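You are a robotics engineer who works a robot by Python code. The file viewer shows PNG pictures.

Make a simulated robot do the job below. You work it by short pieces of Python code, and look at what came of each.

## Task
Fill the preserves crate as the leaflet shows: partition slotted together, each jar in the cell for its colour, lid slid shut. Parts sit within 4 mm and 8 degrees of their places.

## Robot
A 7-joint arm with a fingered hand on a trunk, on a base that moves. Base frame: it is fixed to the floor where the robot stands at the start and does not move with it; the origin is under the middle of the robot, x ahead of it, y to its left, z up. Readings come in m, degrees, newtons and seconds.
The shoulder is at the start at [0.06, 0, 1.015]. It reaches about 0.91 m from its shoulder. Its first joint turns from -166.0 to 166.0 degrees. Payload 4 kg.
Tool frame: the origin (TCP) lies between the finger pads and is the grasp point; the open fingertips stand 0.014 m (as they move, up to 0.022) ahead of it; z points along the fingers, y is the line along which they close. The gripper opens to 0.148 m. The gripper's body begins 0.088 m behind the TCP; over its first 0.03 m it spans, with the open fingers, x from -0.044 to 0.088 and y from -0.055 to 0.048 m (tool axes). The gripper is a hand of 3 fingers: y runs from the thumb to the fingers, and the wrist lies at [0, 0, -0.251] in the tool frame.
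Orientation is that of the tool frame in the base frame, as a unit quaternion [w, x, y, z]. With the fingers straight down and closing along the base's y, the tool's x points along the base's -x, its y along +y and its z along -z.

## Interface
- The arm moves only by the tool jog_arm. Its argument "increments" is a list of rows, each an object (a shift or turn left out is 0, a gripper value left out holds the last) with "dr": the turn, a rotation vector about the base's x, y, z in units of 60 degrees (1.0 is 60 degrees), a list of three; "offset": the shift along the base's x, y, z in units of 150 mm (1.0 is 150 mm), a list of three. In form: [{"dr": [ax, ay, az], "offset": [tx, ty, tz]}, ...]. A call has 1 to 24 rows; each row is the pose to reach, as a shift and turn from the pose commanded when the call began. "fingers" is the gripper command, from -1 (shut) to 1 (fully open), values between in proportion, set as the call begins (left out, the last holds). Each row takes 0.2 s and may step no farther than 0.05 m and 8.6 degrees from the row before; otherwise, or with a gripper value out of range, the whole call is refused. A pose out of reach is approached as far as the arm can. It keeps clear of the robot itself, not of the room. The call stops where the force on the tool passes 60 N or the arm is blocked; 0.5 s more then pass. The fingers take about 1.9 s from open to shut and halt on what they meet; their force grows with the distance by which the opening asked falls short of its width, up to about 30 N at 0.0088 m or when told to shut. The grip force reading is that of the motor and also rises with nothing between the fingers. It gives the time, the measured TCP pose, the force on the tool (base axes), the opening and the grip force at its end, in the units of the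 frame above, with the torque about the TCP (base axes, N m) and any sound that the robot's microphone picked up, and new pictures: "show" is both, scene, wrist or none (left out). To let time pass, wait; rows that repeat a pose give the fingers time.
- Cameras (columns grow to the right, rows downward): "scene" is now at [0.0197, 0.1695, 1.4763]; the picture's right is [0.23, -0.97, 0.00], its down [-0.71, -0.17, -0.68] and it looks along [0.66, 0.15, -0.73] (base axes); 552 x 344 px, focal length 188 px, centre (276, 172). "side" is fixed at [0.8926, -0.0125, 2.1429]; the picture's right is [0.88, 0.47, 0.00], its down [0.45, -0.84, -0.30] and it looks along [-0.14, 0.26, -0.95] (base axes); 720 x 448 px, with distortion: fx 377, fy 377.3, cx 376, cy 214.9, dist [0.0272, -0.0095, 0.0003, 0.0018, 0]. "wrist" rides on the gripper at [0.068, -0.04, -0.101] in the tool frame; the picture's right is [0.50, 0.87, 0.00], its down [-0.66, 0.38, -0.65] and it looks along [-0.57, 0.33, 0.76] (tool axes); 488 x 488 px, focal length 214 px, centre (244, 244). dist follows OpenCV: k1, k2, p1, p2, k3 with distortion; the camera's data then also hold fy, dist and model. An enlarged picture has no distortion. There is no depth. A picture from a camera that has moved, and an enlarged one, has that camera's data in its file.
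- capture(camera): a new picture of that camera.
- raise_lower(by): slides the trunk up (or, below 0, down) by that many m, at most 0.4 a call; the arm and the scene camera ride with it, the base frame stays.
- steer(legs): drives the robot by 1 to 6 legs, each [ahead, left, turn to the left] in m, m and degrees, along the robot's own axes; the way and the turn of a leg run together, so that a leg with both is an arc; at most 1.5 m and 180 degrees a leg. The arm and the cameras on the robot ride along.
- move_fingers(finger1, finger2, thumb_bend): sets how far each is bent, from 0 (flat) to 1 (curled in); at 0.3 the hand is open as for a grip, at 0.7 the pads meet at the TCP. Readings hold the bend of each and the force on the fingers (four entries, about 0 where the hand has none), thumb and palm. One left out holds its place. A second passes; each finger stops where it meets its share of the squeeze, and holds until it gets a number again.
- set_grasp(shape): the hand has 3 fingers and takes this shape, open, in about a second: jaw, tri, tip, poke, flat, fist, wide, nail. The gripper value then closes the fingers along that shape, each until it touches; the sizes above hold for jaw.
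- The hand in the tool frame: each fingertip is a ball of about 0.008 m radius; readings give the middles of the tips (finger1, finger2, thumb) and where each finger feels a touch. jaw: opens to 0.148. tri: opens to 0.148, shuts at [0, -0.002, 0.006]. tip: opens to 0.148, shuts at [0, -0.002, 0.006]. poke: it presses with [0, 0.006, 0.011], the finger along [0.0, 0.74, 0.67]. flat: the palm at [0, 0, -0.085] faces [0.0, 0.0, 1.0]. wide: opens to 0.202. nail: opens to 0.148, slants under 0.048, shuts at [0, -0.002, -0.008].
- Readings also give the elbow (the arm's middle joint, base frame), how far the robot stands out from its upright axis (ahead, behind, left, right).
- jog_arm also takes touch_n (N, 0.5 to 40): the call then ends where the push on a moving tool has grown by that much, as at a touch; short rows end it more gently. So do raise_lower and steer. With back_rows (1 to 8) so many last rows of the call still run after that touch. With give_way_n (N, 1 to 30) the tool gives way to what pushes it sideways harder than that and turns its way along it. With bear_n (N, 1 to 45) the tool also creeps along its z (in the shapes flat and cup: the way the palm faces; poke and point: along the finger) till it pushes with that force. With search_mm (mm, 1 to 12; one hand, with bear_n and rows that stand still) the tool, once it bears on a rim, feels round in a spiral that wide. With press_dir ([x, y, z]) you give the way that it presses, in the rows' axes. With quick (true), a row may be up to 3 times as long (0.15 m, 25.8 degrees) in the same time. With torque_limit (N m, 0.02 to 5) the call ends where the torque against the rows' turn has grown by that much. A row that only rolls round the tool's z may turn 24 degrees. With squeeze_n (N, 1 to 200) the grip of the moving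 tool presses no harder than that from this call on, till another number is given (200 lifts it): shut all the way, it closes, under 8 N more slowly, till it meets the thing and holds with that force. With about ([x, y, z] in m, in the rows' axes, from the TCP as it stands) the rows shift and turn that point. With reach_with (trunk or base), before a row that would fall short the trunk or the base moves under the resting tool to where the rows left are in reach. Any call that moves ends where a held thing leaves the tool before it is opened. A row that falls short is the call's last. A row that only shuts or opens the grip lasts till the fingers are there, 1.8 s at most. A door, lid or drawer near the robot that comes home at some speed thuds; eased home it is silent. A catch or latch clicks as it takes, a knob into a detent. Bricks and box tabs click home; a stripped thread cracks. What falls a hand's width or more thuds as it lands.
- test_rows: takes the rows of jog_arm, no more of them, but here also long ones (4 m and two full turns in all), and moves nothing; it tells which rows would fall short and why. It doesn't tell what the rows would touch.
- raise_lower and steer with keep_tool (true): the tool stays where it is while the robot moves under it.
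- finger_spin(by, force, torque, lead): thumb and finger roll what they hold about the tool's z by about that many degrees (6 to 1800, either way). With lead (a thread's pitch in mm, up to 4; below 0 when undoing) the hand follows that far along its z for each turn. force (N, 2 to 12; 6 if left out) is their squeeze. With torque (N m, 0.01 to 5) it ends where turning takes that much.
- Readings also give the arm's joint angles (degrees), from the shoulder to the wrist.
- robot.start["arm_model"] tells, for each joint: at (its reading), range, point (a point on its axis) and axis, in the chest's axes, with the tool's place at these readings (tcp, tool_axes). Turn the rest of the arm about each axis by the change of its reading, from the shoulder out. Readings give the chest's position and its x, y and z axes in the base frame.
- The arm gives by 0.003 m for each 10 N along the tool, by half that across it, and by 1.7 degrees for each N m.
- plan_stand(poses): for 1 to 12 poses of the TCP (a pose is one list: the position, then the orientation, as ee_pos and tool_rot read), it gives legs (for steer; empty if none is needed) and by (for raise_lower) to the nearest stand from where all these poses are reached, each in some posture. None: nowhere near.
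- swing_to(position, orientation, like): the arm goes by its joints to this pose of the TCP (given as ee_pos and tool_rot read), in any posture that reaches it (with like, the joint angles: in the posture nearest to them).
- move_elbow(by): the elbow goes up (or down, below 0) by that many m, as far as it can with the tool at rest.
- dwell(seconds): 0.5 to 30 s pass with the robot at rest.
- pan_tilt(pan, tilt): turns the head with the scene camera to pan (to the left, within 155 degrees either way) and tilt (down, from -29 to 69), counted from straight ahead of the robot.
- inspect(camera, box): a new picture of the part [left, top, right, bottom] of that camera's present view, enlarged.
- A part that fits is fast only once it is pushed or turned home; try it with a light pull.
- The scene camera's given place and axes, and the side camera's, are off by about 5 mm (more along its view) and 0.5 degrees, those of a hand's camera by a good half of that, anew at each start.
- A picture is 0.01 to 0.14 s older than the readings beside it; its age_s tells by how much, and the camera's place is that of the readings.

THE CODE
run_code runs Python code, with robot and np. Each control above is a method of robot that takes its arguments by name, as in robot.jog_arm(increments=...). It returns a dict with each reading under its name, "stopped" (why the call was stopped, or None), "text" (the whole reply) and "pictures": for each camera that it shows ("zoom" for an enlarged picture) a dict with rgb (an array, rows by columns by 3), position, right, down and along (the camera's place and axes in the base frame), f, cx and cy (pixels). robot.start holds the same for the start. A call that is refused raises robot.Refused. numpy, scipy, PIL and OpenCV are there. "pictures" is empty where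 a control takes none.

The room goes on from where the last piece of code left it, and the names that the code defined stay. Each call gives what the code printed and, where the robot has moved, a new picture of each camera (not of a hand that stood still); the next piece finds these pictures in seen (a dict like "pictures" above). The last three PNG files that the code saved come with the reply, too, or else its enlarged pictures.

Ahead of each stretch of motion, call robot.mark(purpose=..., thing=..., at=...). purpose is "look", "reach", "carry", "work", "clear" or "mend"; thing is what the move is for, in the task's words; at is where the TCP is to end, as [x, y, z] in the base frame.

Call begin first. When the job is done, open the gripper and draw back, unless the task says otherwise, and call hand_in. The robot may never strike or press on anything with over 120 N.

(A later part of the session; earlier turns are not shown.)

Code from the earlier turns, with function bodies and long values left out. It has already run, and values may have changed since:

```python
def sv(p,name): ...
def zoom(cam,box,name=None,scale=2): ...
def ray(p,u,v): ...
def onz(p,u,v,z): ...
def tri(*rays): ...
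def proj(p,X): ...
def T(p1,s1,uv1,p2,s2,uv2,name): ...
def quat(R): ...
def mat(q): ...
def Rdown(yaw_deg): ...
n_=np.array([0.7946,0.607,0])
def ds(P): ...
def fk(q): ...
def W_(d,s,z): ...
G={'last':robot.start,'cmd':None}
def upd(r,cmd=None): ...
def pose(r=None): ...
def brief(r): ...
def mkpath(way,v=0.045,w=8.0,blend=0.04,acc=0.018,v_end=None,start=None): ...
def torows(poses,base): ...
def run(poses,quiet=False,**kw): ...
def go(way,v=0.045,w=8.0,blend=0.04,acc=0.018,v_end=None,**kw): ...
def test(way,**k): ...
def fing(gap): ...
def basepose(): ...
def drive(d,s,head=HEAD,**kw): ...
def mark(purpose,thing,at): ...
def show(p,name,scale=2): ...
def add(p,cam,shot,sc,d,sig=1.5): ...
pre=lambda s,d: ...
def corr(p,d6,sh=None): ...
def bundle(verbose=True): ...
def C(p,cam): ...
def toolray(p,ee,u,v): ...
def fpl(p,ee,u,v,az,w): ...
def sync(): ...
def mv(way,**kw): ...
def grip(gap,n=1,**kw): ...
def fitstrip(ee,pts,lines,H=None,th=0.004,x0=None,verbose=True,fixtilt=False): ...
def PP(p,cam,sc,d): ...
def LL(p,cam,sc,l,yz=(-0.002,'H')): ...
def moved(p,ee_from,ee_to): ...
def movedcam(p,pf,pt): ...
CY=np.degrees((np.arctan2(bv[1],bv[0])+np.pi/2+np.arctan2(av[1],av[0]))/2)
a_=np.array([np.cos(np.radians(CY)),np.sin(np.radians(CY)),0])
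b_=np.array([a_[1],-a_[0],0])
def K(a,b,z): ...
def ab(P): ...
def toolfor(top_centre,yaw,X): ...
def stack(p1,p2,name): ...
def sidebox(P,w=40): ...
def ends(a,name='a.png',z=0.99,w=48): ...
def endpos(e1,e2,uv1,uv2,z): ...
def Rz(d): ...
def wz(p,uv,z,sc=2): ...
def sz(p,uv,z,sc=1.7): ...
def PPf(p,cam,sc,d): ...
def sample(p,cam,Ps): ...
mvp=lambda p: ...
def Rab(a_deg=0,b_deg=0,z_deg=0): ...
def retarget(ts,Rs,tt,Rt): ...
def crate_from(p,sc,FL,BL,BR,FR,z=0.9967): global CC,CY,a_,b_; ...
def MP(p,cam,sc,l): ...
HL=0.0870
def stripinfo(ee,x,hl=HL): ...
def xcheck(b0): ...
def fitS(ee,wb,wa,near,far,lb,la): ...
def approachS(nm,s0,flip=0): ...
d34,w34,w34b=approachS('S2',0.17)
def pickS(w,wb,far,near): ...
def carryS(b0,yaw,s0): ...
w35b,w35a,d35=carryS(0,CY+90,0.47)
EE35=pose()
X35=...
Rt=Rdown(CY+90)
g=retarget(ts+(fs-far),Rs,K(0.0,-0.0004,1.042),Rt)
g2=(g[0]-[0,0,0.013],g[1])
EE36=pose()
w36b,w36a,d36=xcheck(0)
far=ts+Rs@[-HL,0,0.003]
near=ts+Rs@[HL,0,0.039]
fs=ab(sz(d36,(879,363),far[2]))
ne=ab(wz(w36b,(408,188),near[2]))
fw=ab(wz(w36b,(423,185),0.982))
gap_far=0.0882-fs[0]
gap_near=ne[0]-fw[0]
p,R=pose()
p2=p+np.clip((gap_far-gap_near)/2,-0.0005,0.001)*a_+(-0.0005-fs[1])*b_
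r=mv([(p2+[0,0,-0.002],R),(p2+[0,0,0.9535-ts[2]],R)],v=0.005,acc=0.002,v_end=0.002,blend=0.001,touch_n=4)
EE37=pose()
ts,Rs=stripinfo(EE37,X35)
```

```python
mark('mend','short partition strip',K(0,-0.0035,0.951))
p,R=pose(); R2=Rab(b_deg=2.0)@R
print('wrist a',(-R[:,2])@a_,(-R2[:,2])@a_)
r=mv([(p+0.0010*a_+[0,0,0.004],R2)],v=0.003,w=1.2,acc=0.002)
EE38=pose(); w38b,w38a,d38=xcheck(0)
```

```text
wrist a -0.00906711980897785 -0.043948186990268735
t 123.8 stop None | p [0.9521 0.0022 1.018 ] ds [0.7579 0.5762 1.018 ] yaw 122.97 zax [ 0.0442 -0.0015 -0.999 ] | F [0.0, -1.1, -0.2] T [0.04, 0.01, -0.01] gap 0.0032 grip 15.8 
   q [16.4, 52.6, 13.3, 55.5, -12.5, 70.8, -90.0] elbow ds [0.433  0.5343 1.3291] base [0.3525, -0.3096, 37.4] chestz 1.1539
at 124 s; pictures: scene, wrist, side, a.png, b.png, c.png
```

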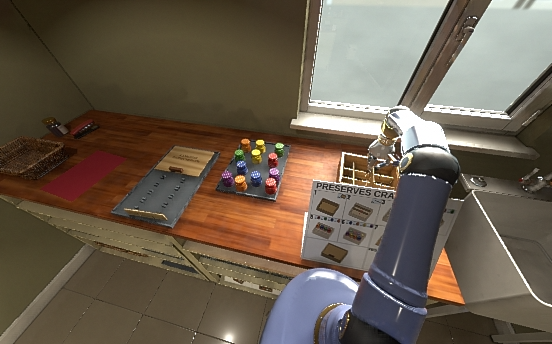

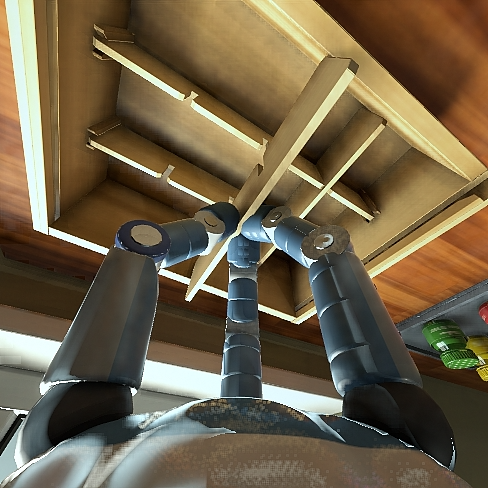

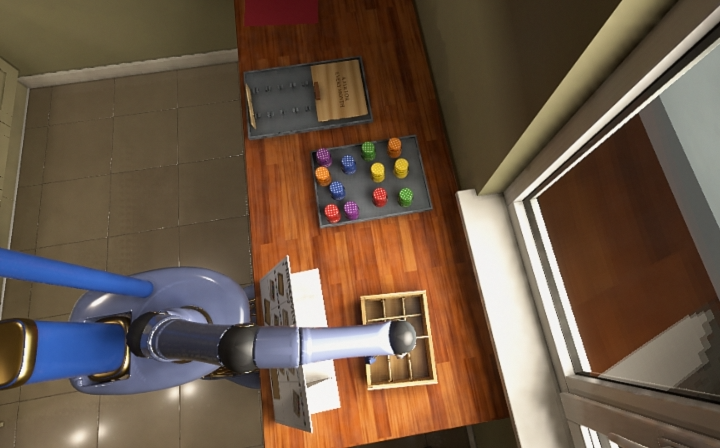

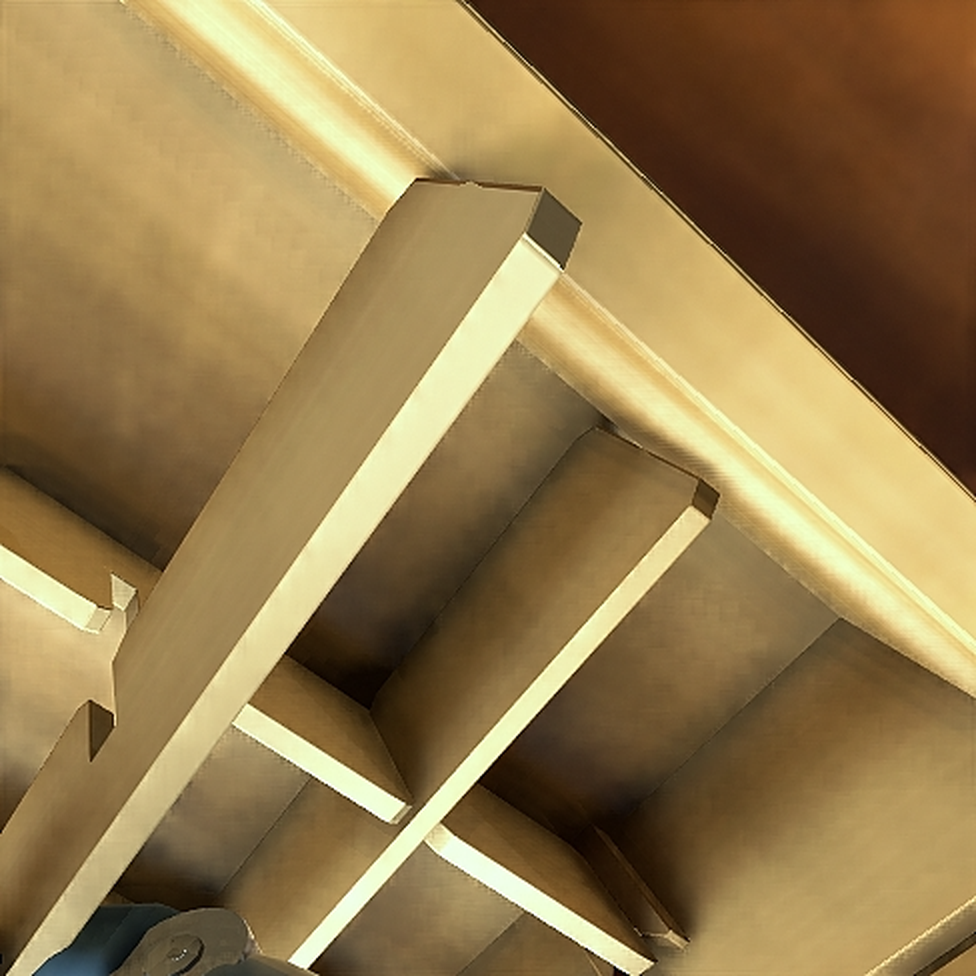

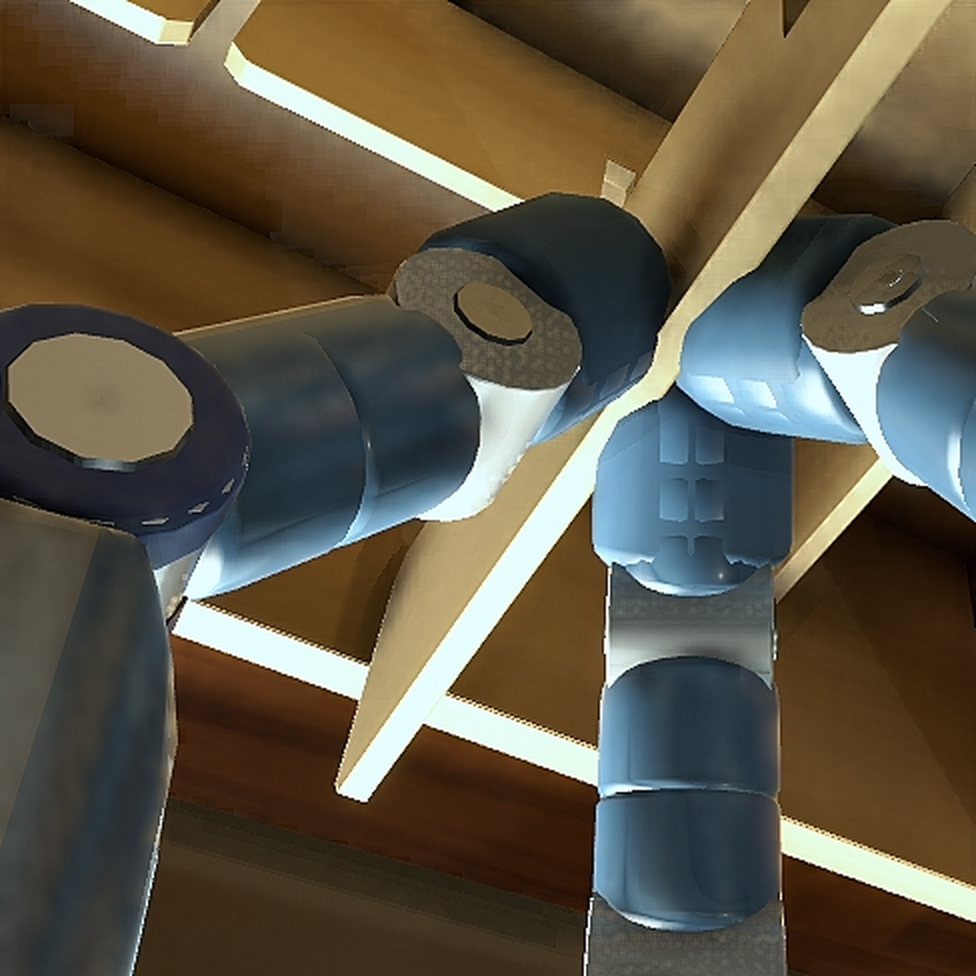

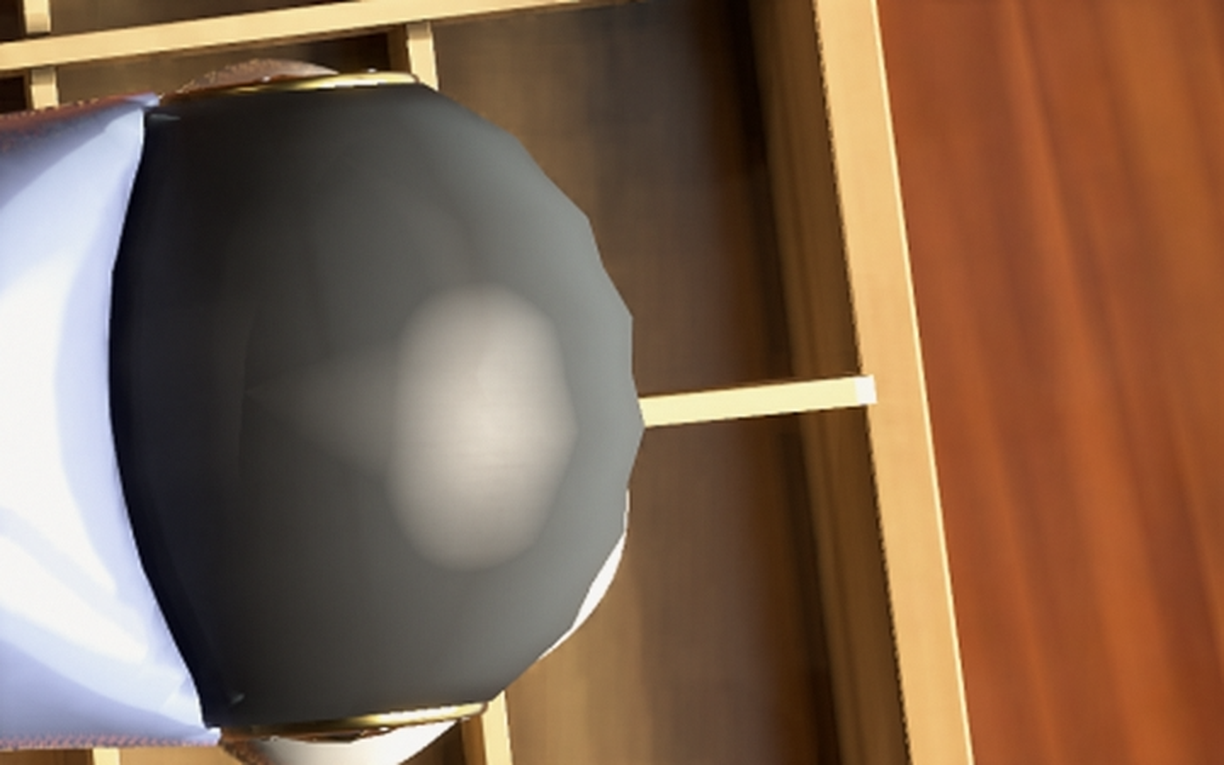

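```python
X38=fitS(EE38,w38b,w38a,[(525,233),(563,271),(542,188),(581,224),(416,180)],(352,796),[(385,217),(135,620),(10,815)],[(420,540)])
ts,Rs=stripinfo(EE38,X38)
far=ts+Rs@[-HL,0,0.003]; fs=sz(d38,(875,389),far[2]); print('side far end',ab(fs)*1000,'slot',ab(wz(w38b,(93,620),0.956))*1000)
ts2=ts+(fs-far); print(ab(ts2))
g=retarget(ts2,Rs,K(0.0003,-0.0004,ts2[2]-0.005),Rt)
mark('carry','short partition strip',K(0,-0.0035,0.951))
r=mv([g,(g[0]-[0,0,ts2[2]-0.005-0.9535],g[1])],v=0.005,w=1.5,acc=0.002,v_end=0.002,blend=0.002,touch_n=4)
EE39=pose(); ts,Rs=stripinfo(EE39,X38); w39b,w39a,d39=xcheck(0)
```

```text
strip t [-2.3883 -2.8356 -3.8408] rot deg [-0.8391  1.4366 -0.019 ] H 0.042 rms px 0.7232452269698487
-0.087 top [  88.0839    2.1486 1019.9707] bottom [ 88.5205   2.5663 980.9754]
0.087 top [ -85.9052    2.0439 1018.0211] bottom [-85.4685   2.4616 979.0258]
side far end [  87.1317    2.2905 1019.9707] slot [-27.7497   4.8827 956.    ]
[0.0001 0.0022 1.022 ]
t 127.6 stop stopped in row 16: the force on the tool changed by as much as was asked; the commanded pose now lies on the row's line, as far along as the tool got | p [0.9508 0.0046 0.9554] ds [0.7583 0.5735 0.9554] yaw 122.98 zax [ 0.0376  0.007  -0.9993] | F [-0.2, -0.8, 1.6] T [0.01, 0.01, 0.0] gap 0.0031 grip 16.5 
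   q [16.4, 56.9, 12.9, 59.1, -12.9, 63.2, -89.3] elbow ds [0.4423 0.5383 1.3103] base [0.3525, -0.3095, 37.4] chestz 1.1539
-0.087 top [ 88.3053  -0.5678 957.2524] bottom [ 88.7036  -0.5682 918.2545]
0.087 top [-85.6856  -0.6608 955.4754] bottom [-85.2873  -0.6612 916.4774]
at 128 s; pictures: scene, wrist, side, a.png, b.png, c.png
```

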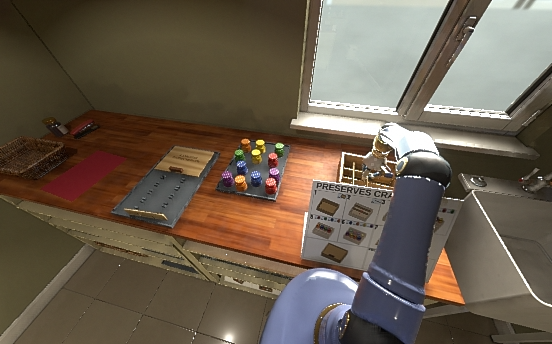

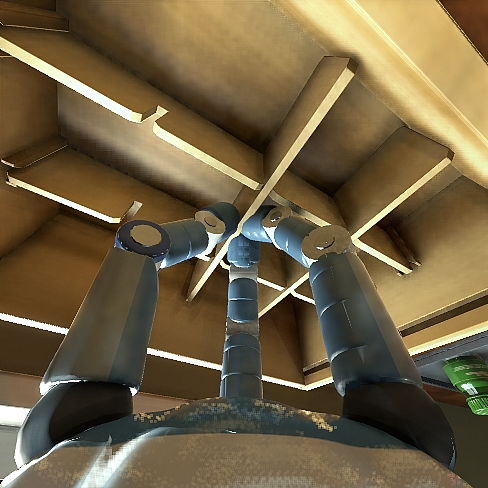

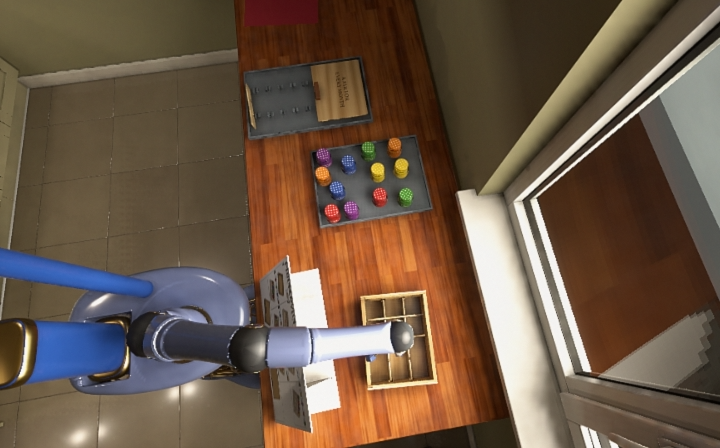

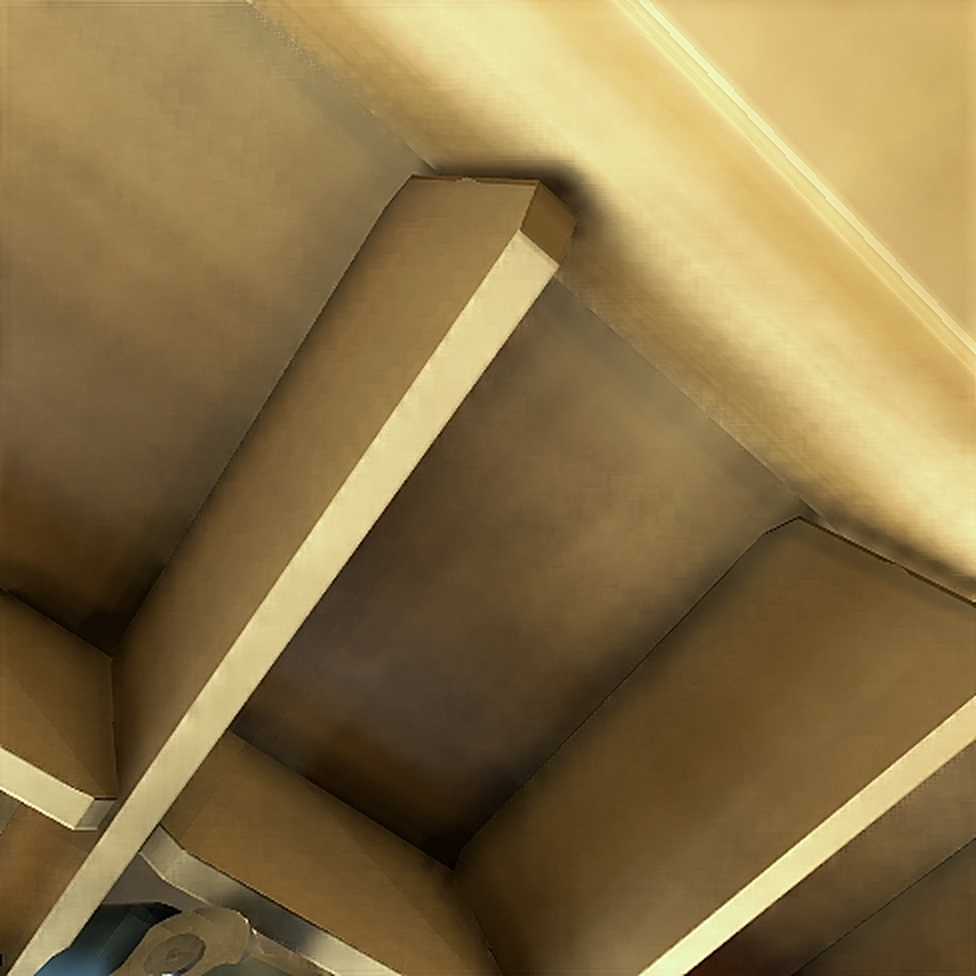

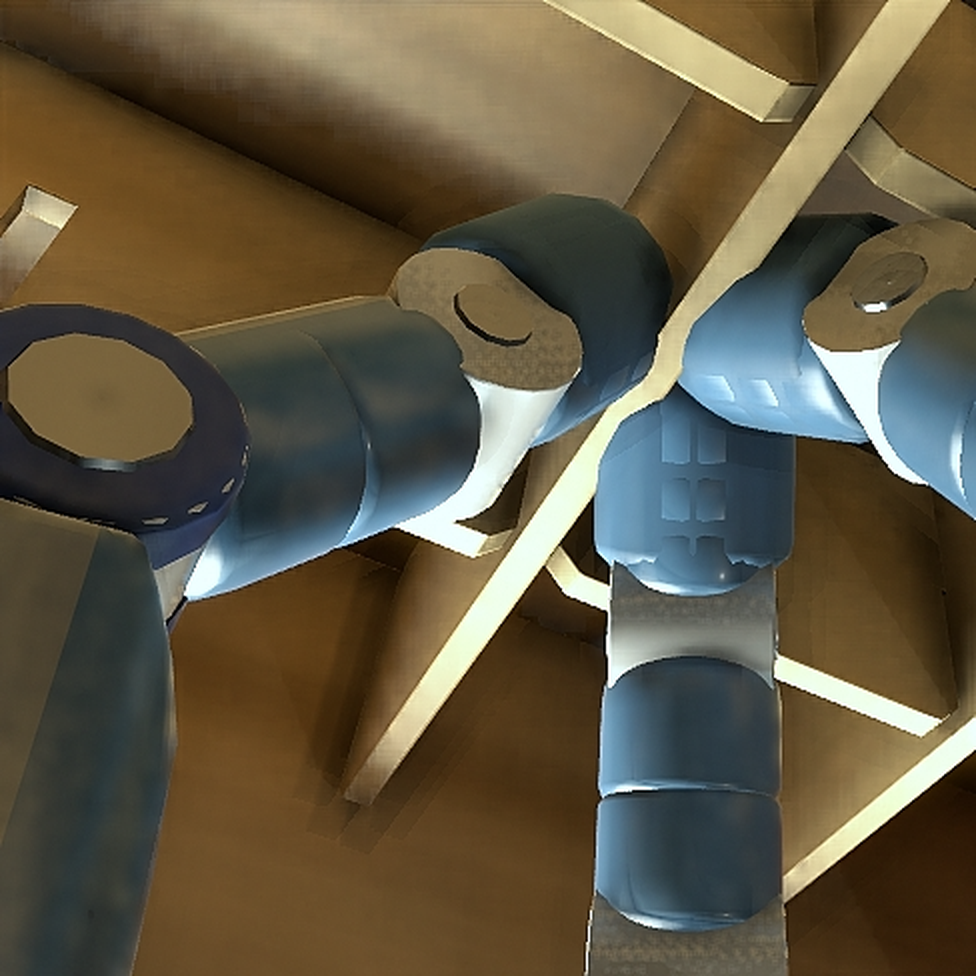

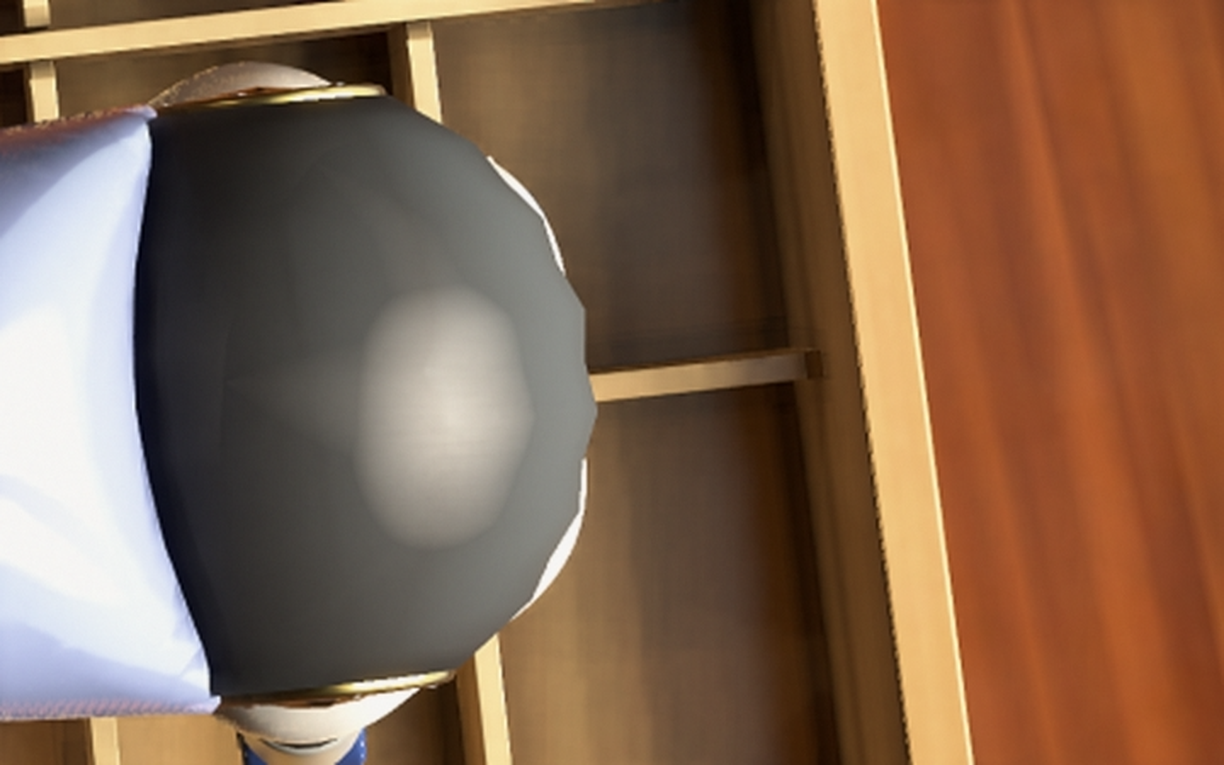

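```python
p,R=pose()
mark('clear','short partition strip',p+[0,0,0.08])
r=grip(0.012); print(r.get('touch'))
r=mv([(p+[0,0,0.04],R),(p+[0,0,0.08]-0.015*n_,Rz(-10)@Rdown(CY+90))],v=0.03,acc=0.012,blend=0.02)
d40,w40,w40b=approachS('S1',0.19); EE40=pose()
```

```text
t 128.7 stop None | p [0.951  0.0046 0.955 ] ds [0.7585 0.5736 0.955 ] yaw 122.98 zax [ 0.0376  0.007  -0.9993] | F [0.6, 0.1, -1.3] T [0.02, -0.02, 0.01] gap 0.0121 grip 0.1 
   q [16.4, 56.9, 12.9, 59.1, -12.9, 63.2, -89.3] elbow ds [0.4423 0.5383 1.3103] base [0.3525, -0.3095, 37.4] chestz 1.1539
   tips [[0.0088, 0.0061, 0.0055], [-0.0091, 0.0072, 0.0043], [-0.0005, -0.0142, 0.0052]] ff [0.1, 0.0, 0.1, 0.1, 0.0, 0.0]
None
t 130.1 stop None | p [ 0.9373 -0.0037  1.0358] ds [0.7425 0.5719 1.0358] yaw 112.73 zax [-0.0047 -0.0071 -1.    ] | F [0.0, -0.2, 0.0] T [-0.03, -0.04, 0.01] gap 0.0109 grip 0.1 
   q [16.1, 50.7, 12.0, 56.0, -9.9, 74.6, -81.3] elbow ds [0.4273 0.5348 1.3386] base [0.3525, -0.3095, 37.4] chestz 1.1539
t 132.5 stop None | p [0.7694 0.2033 1.0342] ds [0.7348 0.3055 1.0342] yaw 113.32 zax [-0.0043 -0.0091 -0.9999] | F [-0.2, -0.8, 0.2] T [-0.04, -0.03, 0.0] gap 0.0109 grip 0.0 
   q [16.1, 50.7, 12.0, 55.9, -9.9, 74.6, -81.3] elbow ds [0.4174 0.2654 1.34  ] base [0.1877, -0.1048, 37.7] chestz 1.1541
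   base ds [0.0855 0.1972 0.    ] chest ds [0.0844 0.1991 1.1541]
19 every row is in reach
fingertips at the last pose, as now bent (base frame): [[0.107, 0.493, 0.98], [0.122, 0.475, 0.98], [0.099, 0.47, 0.98]]
t 136.9 stop None | p [0.1105 0.4771 0.9888] ds [ 0.3774 -0.312   0.9888] yaw 41.07 zax [ 0.0018 -0.0008 -1.    ] | F [0.3, 0.1, -0.3] T [0.03, 0.02, 0.01] gap 0.022 grip 0.0 
   q [-61.2, 45.0, 6.6, 74.8, -5.5, 60.7, 65.3] elbow ds [ 0.2656 -0.0362  1.3679] base [0.1879, -0.1051, 37.7] chestz 1.1541
[[0.0163, 0.0098, 0.006], [-0.0158, 0.0091, 0.0061], [-0.0005, -0.0189, 0.0064]]
at 137 s; pictures: scene, wrist, side, c.png, a.png, b.png
```

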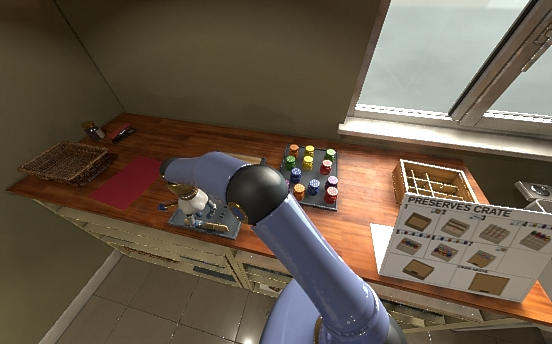

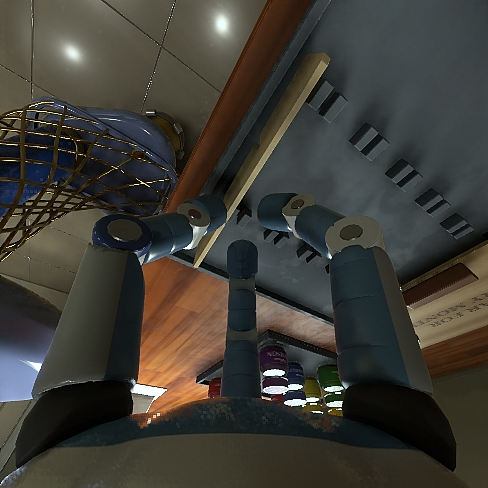

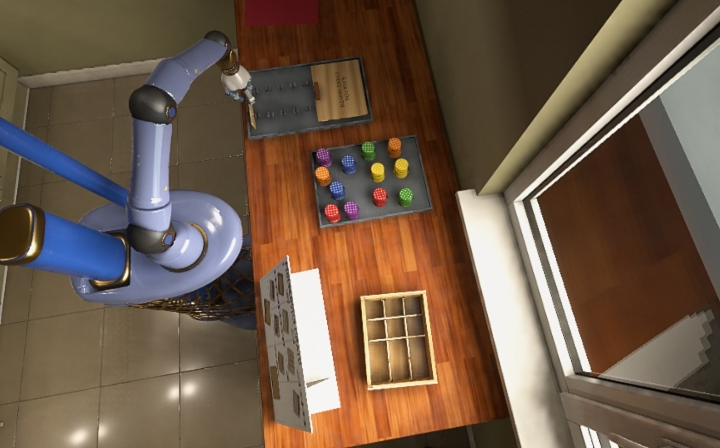

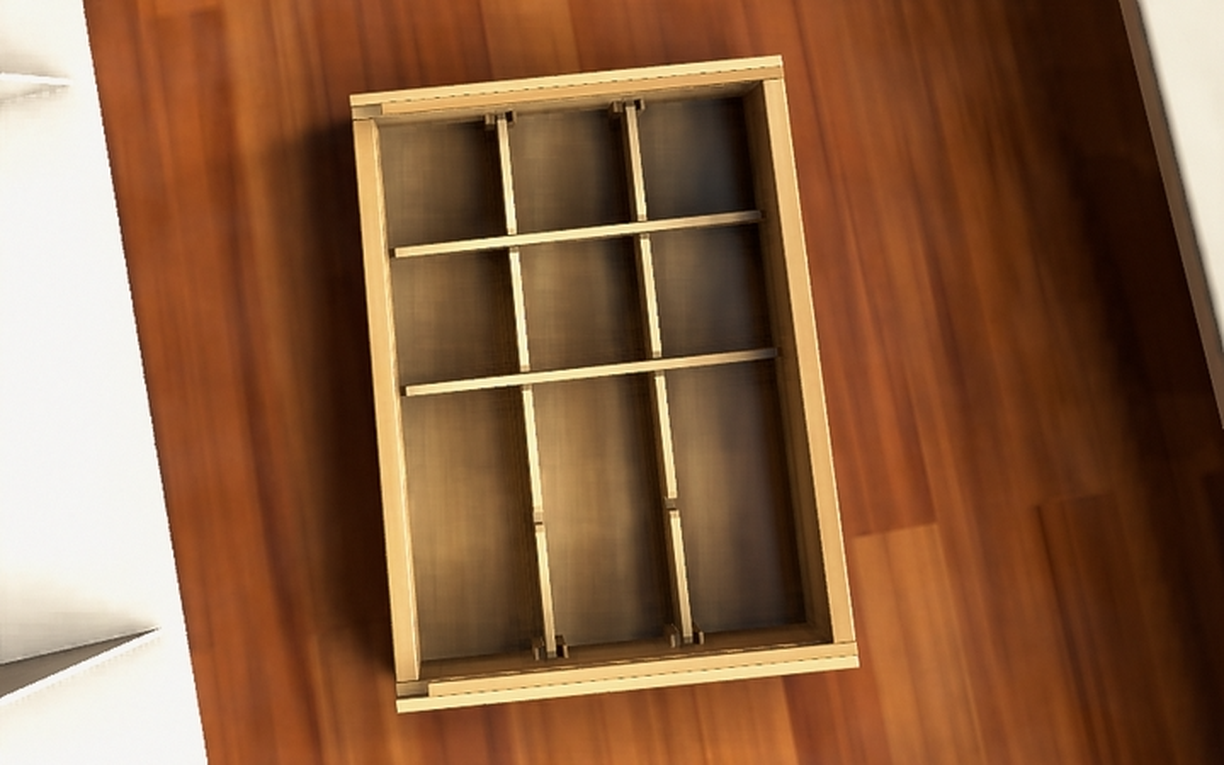

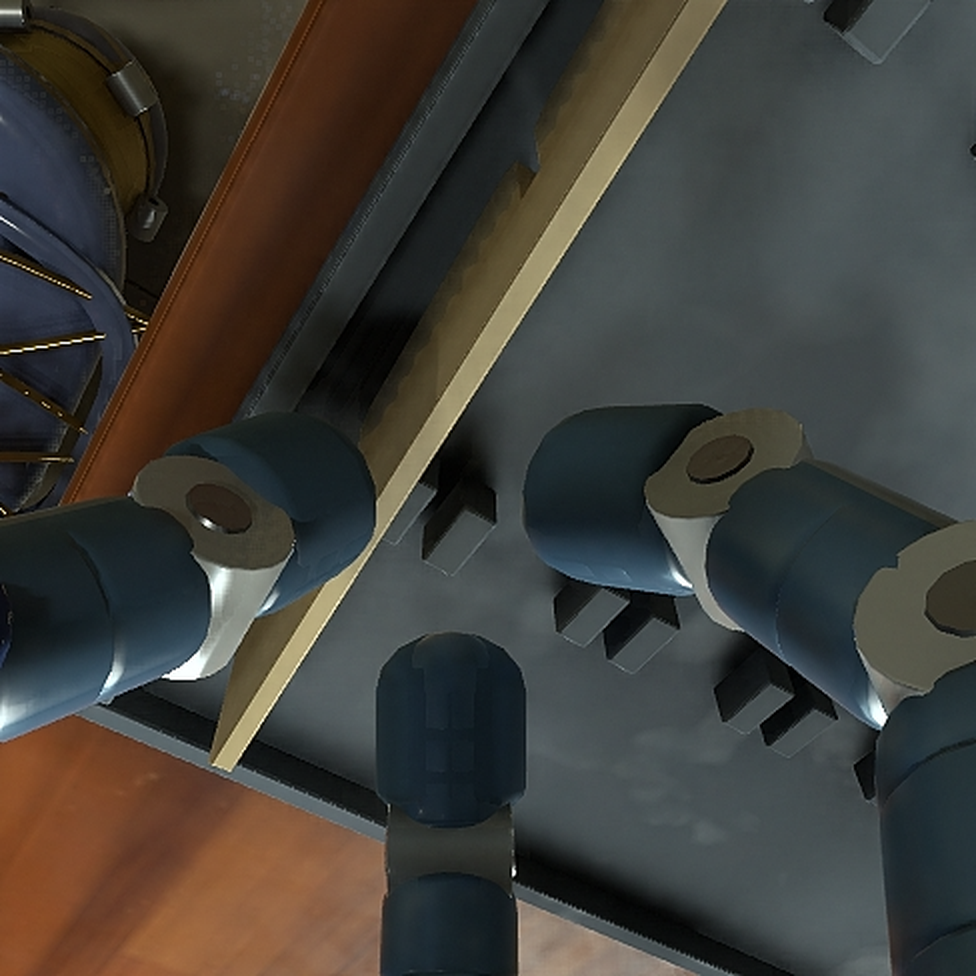

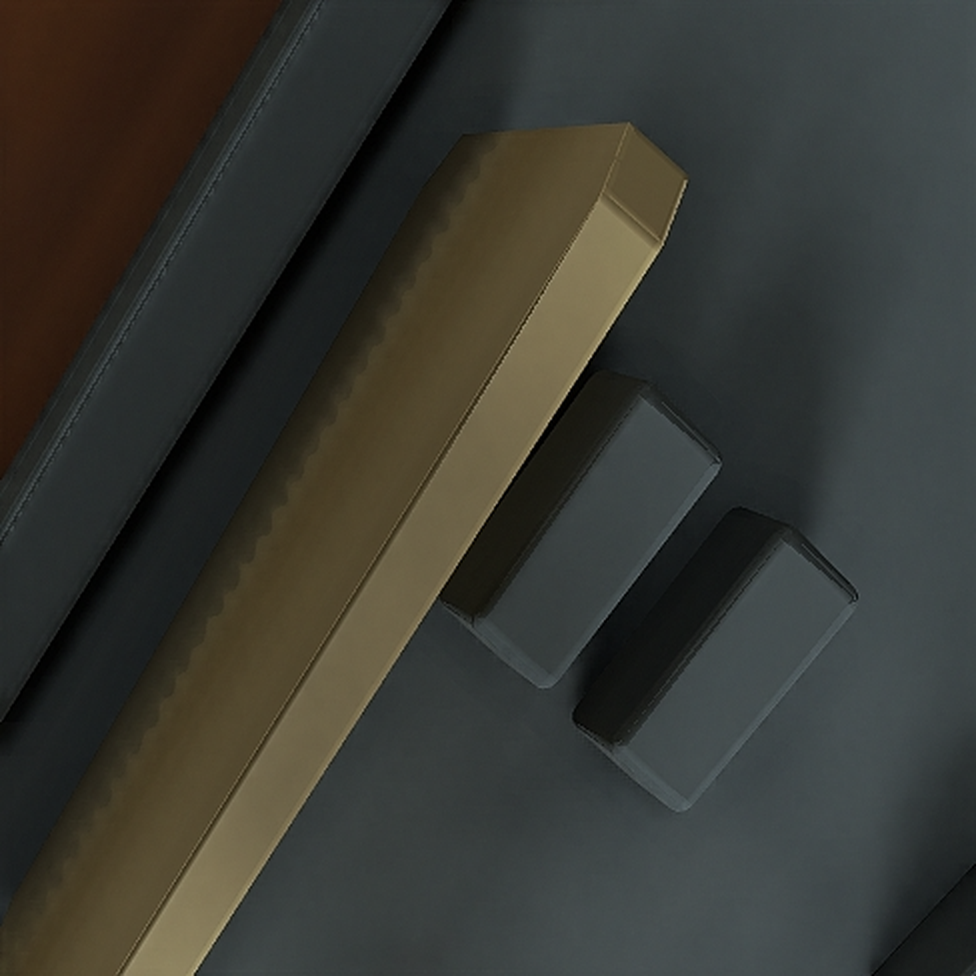

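```python
r=pickS(w40,w40b,(222,767),(633,220))
assert 0.002<r['finger_gap']<0.008
w41b,w41a,d41=carryS(0.060,CY-90,0.535); EE41=pose()
```

```text
[-0.0815 -0.0043  0.0359] [ 0.0868 -0.0041  0.0356]
t 138.2 stop None | p [0.1072 0.4784 0.9484] ds [ 0.3756 -0.3151  0.9484] yaw 41.07 zax [ 0.0055 -0.0025 -1.    ] | F [0.1, -0.4, 0.3] T [-0.01, 0.0, -0.01] gap 0.022 grip 0.1 
   q [-61.7, 48.7, 6.3, 75.5, -5.8, 56.2, 65.7] elbow ds [ 0.271  -0.0478  1.3518] base [0.1879, -0.1051, 37.7] chestz 1.1541
t 139.9 stop None | p [0.1068 0.4794 0.9499] ds [ 0.3759 -0.3161  0.9499] yaw 40.61 zax [ 0.0036 -0.0017 -1.    ] | F [0.2, 0.1, 1.0] T [-0.03, -0.02, 0.0] gap 0.003 grip 15.7 
   q [-61.7, 48.6, 6.2, 75.5, -5.7, 56.3, 66.2] elbow ds [ 0.2684 -0.0481  1.3483] base [0.1879, -0.1051, 37.7] chestz 1.154
   tips [[0.0059, 0.0049, 0.005], [-0.0049, 0.0045, 0.005], [-0.0006, -0.0102, 0.0069]] ff [14.8, 15.8, 0.1, 0.1, 16.2, 0.0]
20 every row is in reach
fingertips at the last pose, as now bent (base frame): [[0.784, 0.209, 1.039], [0.774, 0.203, 1.039], [0.77, 0.218, 1.038]]
t 144.6 stop None | p [0.7761 0.2077 1.0455] ds [0.7428 0.3061 1.0455] yaw -56.65 zax [ 0.  0. -1.] | F [0.4, 0.5, -0.2] T [0.02, 0.0, -0.02] gap 0.0024 grip 16.1 
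   q [1.4, 52.9, -20.9, 51.8, 17.1, 77.7, 76.3] elbow ds [0.431  0.2172 1.3297] base [0.1879, -0.1051, 37.7] chestz 1.1541
t 147.7 stop None | p [ 0.994  -0.0577  1.0446] ds [0.7548 0.6492 1.0446] yaw -56.65 zax [ 0.0019  0.0006 -1.    ] | F [0.5, 0.4, 0.4] T [-0.01, 0.02, 0.0] gap 0.0024 grip 16.2 
   q [1.3, 52.8, -20.9, 52.2, 17.0, 77.4, 76.2] elbow ds [0.4418 0.561  1.3327] base [0.4044, -0.3734, 37.7] chestz 1.1547
   base ds [0.0947 0.5422 0.    ] chest ds [0.0958 0.5444 1.1547]
at 148 s; pictures: scene, wrist, side, a.png, b.png, c.png
```

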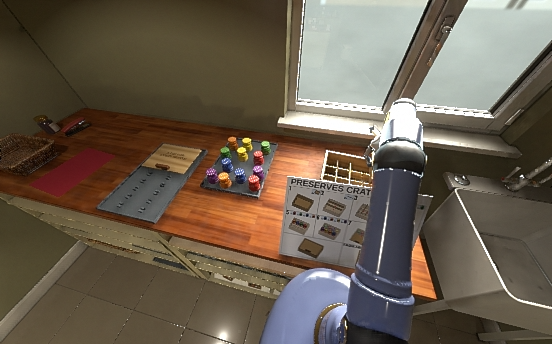

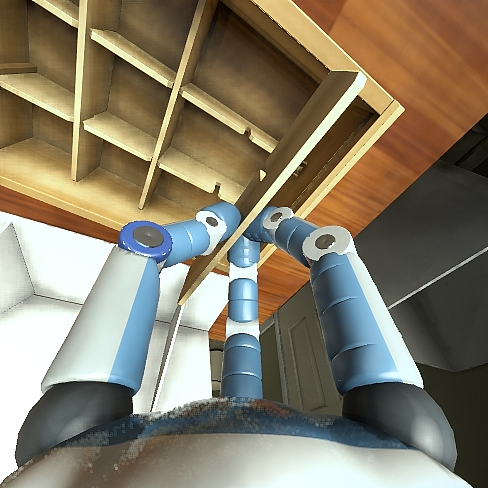

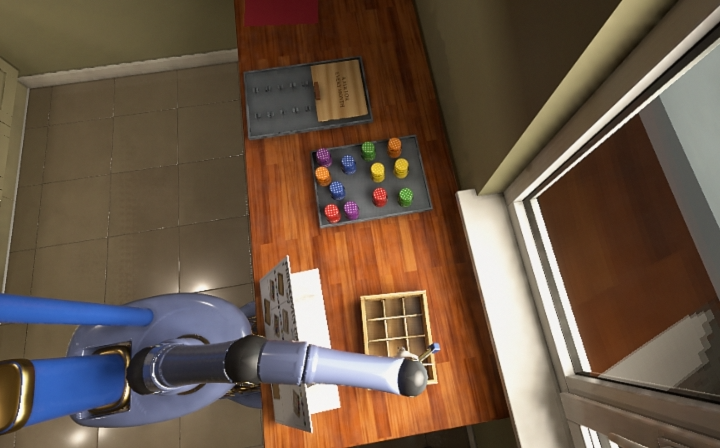

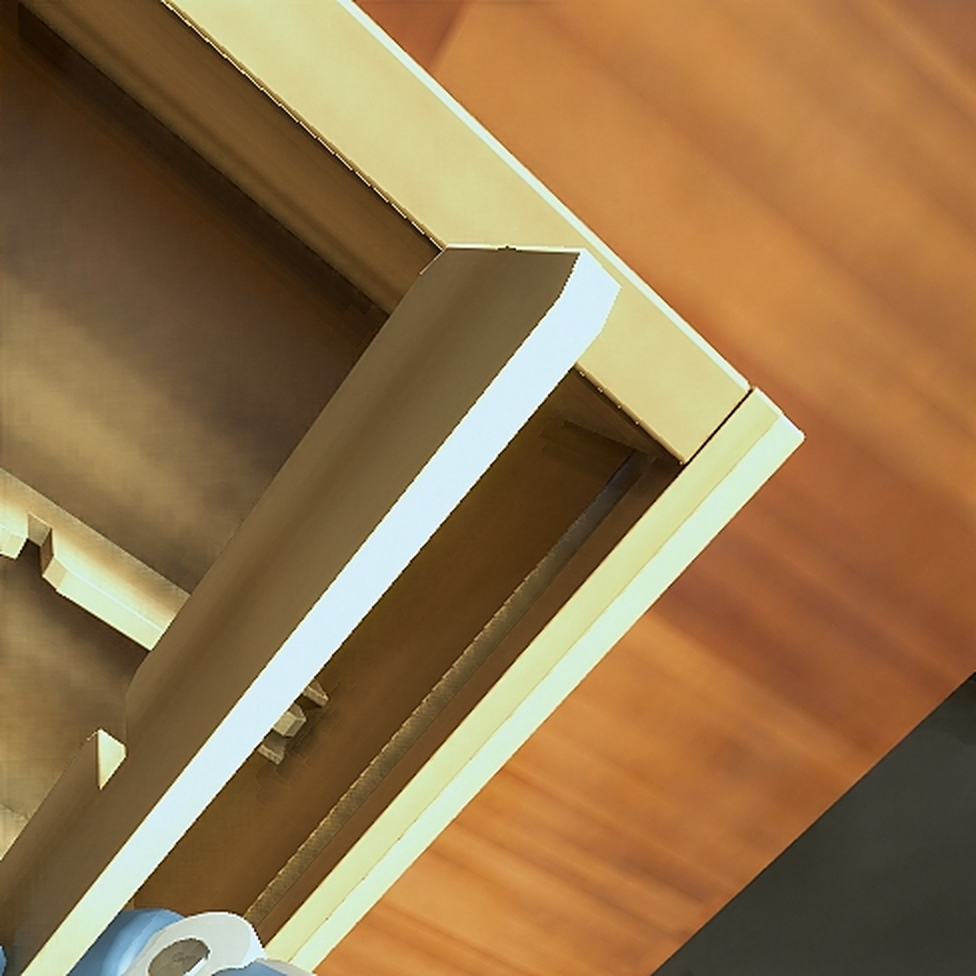

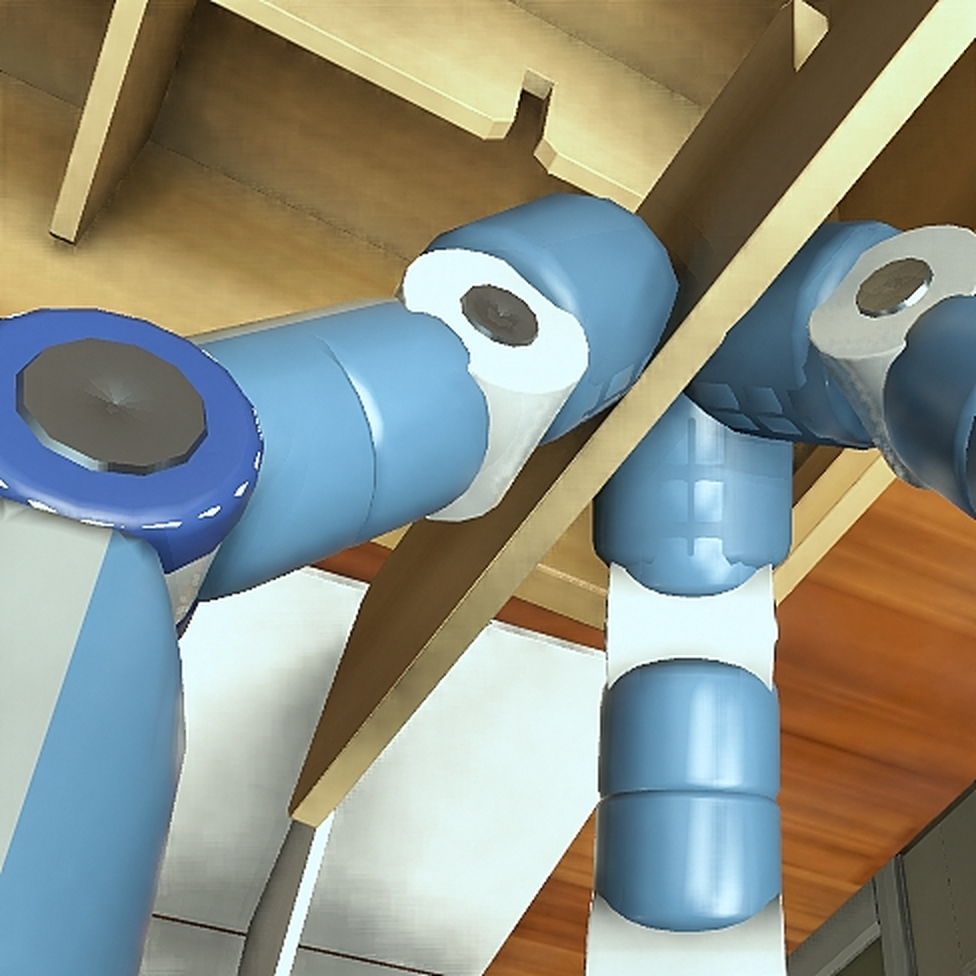

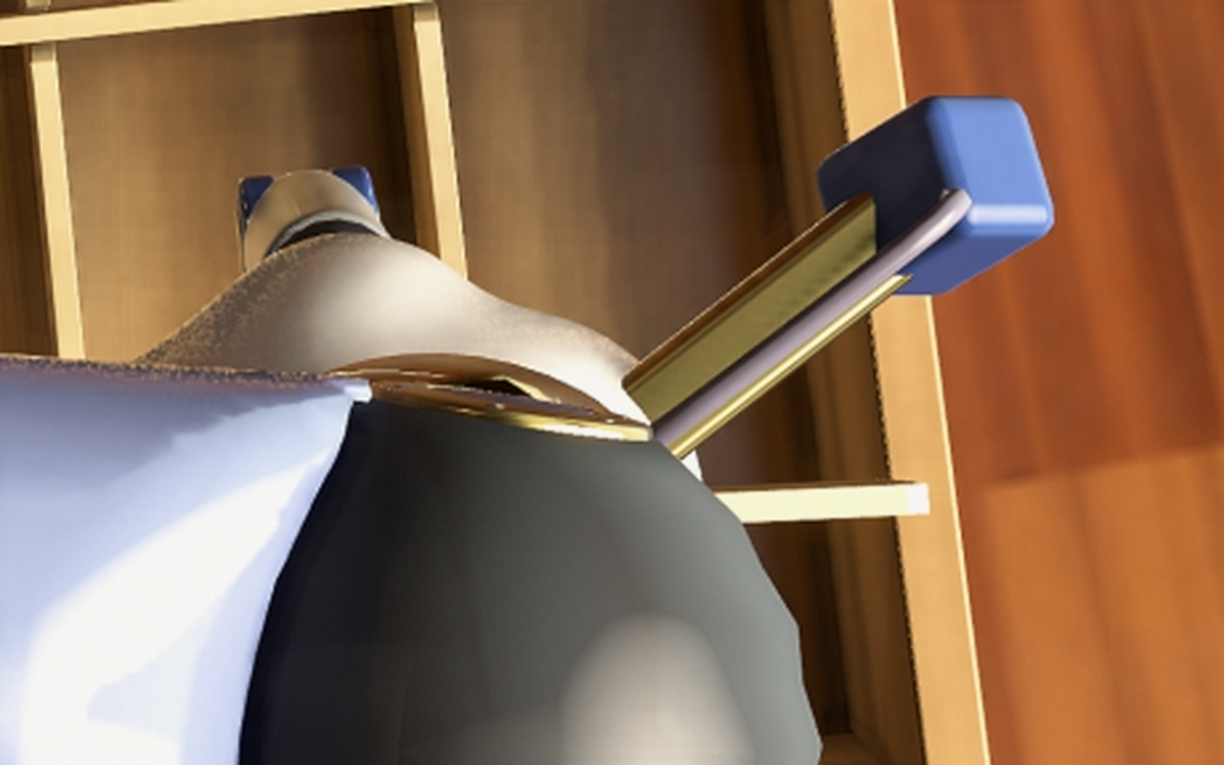

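```python
X41=fitS(EE41,w41b,w41a,[(561,296),(601,333),(580,251),(620,288),(445,248)],(304,818),[(415,280),(160,640),(10,850)],[(410,530),(372,582)])
ts,Rs=stripinfo(EE41,X41)
bk=ts+Rs@[HL,0,0.003]; fs=sz(d41,(928,498),bk[2]); print('side back end',ab(fs)*1000,'wall',ab(sz(d41,(898,540),0.9967))*1000)
print('BR',ab(wz(w41b,(805,436),0.9967))*1000,'inner',ab(wz(w41b,(682,463),0.9967))*1000,'slot',ab(wz(w41a,(494,128),0.956))*1000,ab(wz(w41a,(556,163),0.956))*1000)
Rt=Rdown(CY-90)
g=retarget(ts+(fs-bk),Rs,K(-0.0005,0.0596,1.043),Rt); g2=(g[0]-[0,0,0.014]+0.0006*a_,g[1])
r=mv([g,g2],v=0.007,w=2,acc=0.004,blend=0.003,touch_n=4)
EE42=pose(); w42b,w42a,d42=xcheck(0.06); ts,Rs=stripinfo(EE42,X41)
```

```text
strip t [-1.4059 -3.7479 -3.5027] rot deg [-2.5344 -0.0285  3.2733] H 0.042 rms px 0.9547087035268633
-0.087 top [ -87.0454   64.2769 1044.8649] bottom [ -87.03     66.0223 1005.904 ]
0.087 top [  86.7211   73.2761 1045.3368] bottom [  86.7365   75.0214 1006.3759]
side back end [  87.0811   73.5345 1045.3368] wall [ 88.3801  82.9483 996.7   ]
BR [ 97.4488 126.9223 996.7   ] inner [ 88.038  116.5073 996.7   ] slot [-30.1212  54.1413 956.    ] [-30.6527  65.2896 956.    ]
t 149.3 stop None | p [ 0.9879 -0.0498  1.0241] ds [0.7548 0.6392 1.0241] yaw -53.38 zax [-0.0233  0.0323 -0.9992] | F [-0.3, 0.8, -0.1] T [-0.02, -0.02, -0.03] gap 0.0024 grip 16.7 
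   q [2.0, 53.7, -19.0, 53.7, 18.2, 75.4, 72.8] elbow ds [0.4474 0.5654 1.3251] base [0.4043, -0.3733, 37.7] chestz 1.1548
-0.087 top [ -88.167    59.3897 1024.8325] bottom [-88.2037  59.5615 985.8329]
0.087 top [  85.8306   58.4874 1024.6645] bottom [ 85.7939  58.6592 985.6649]
at 149 s; pictures: scene, wrist, side, a.png, b.png, c.png
```

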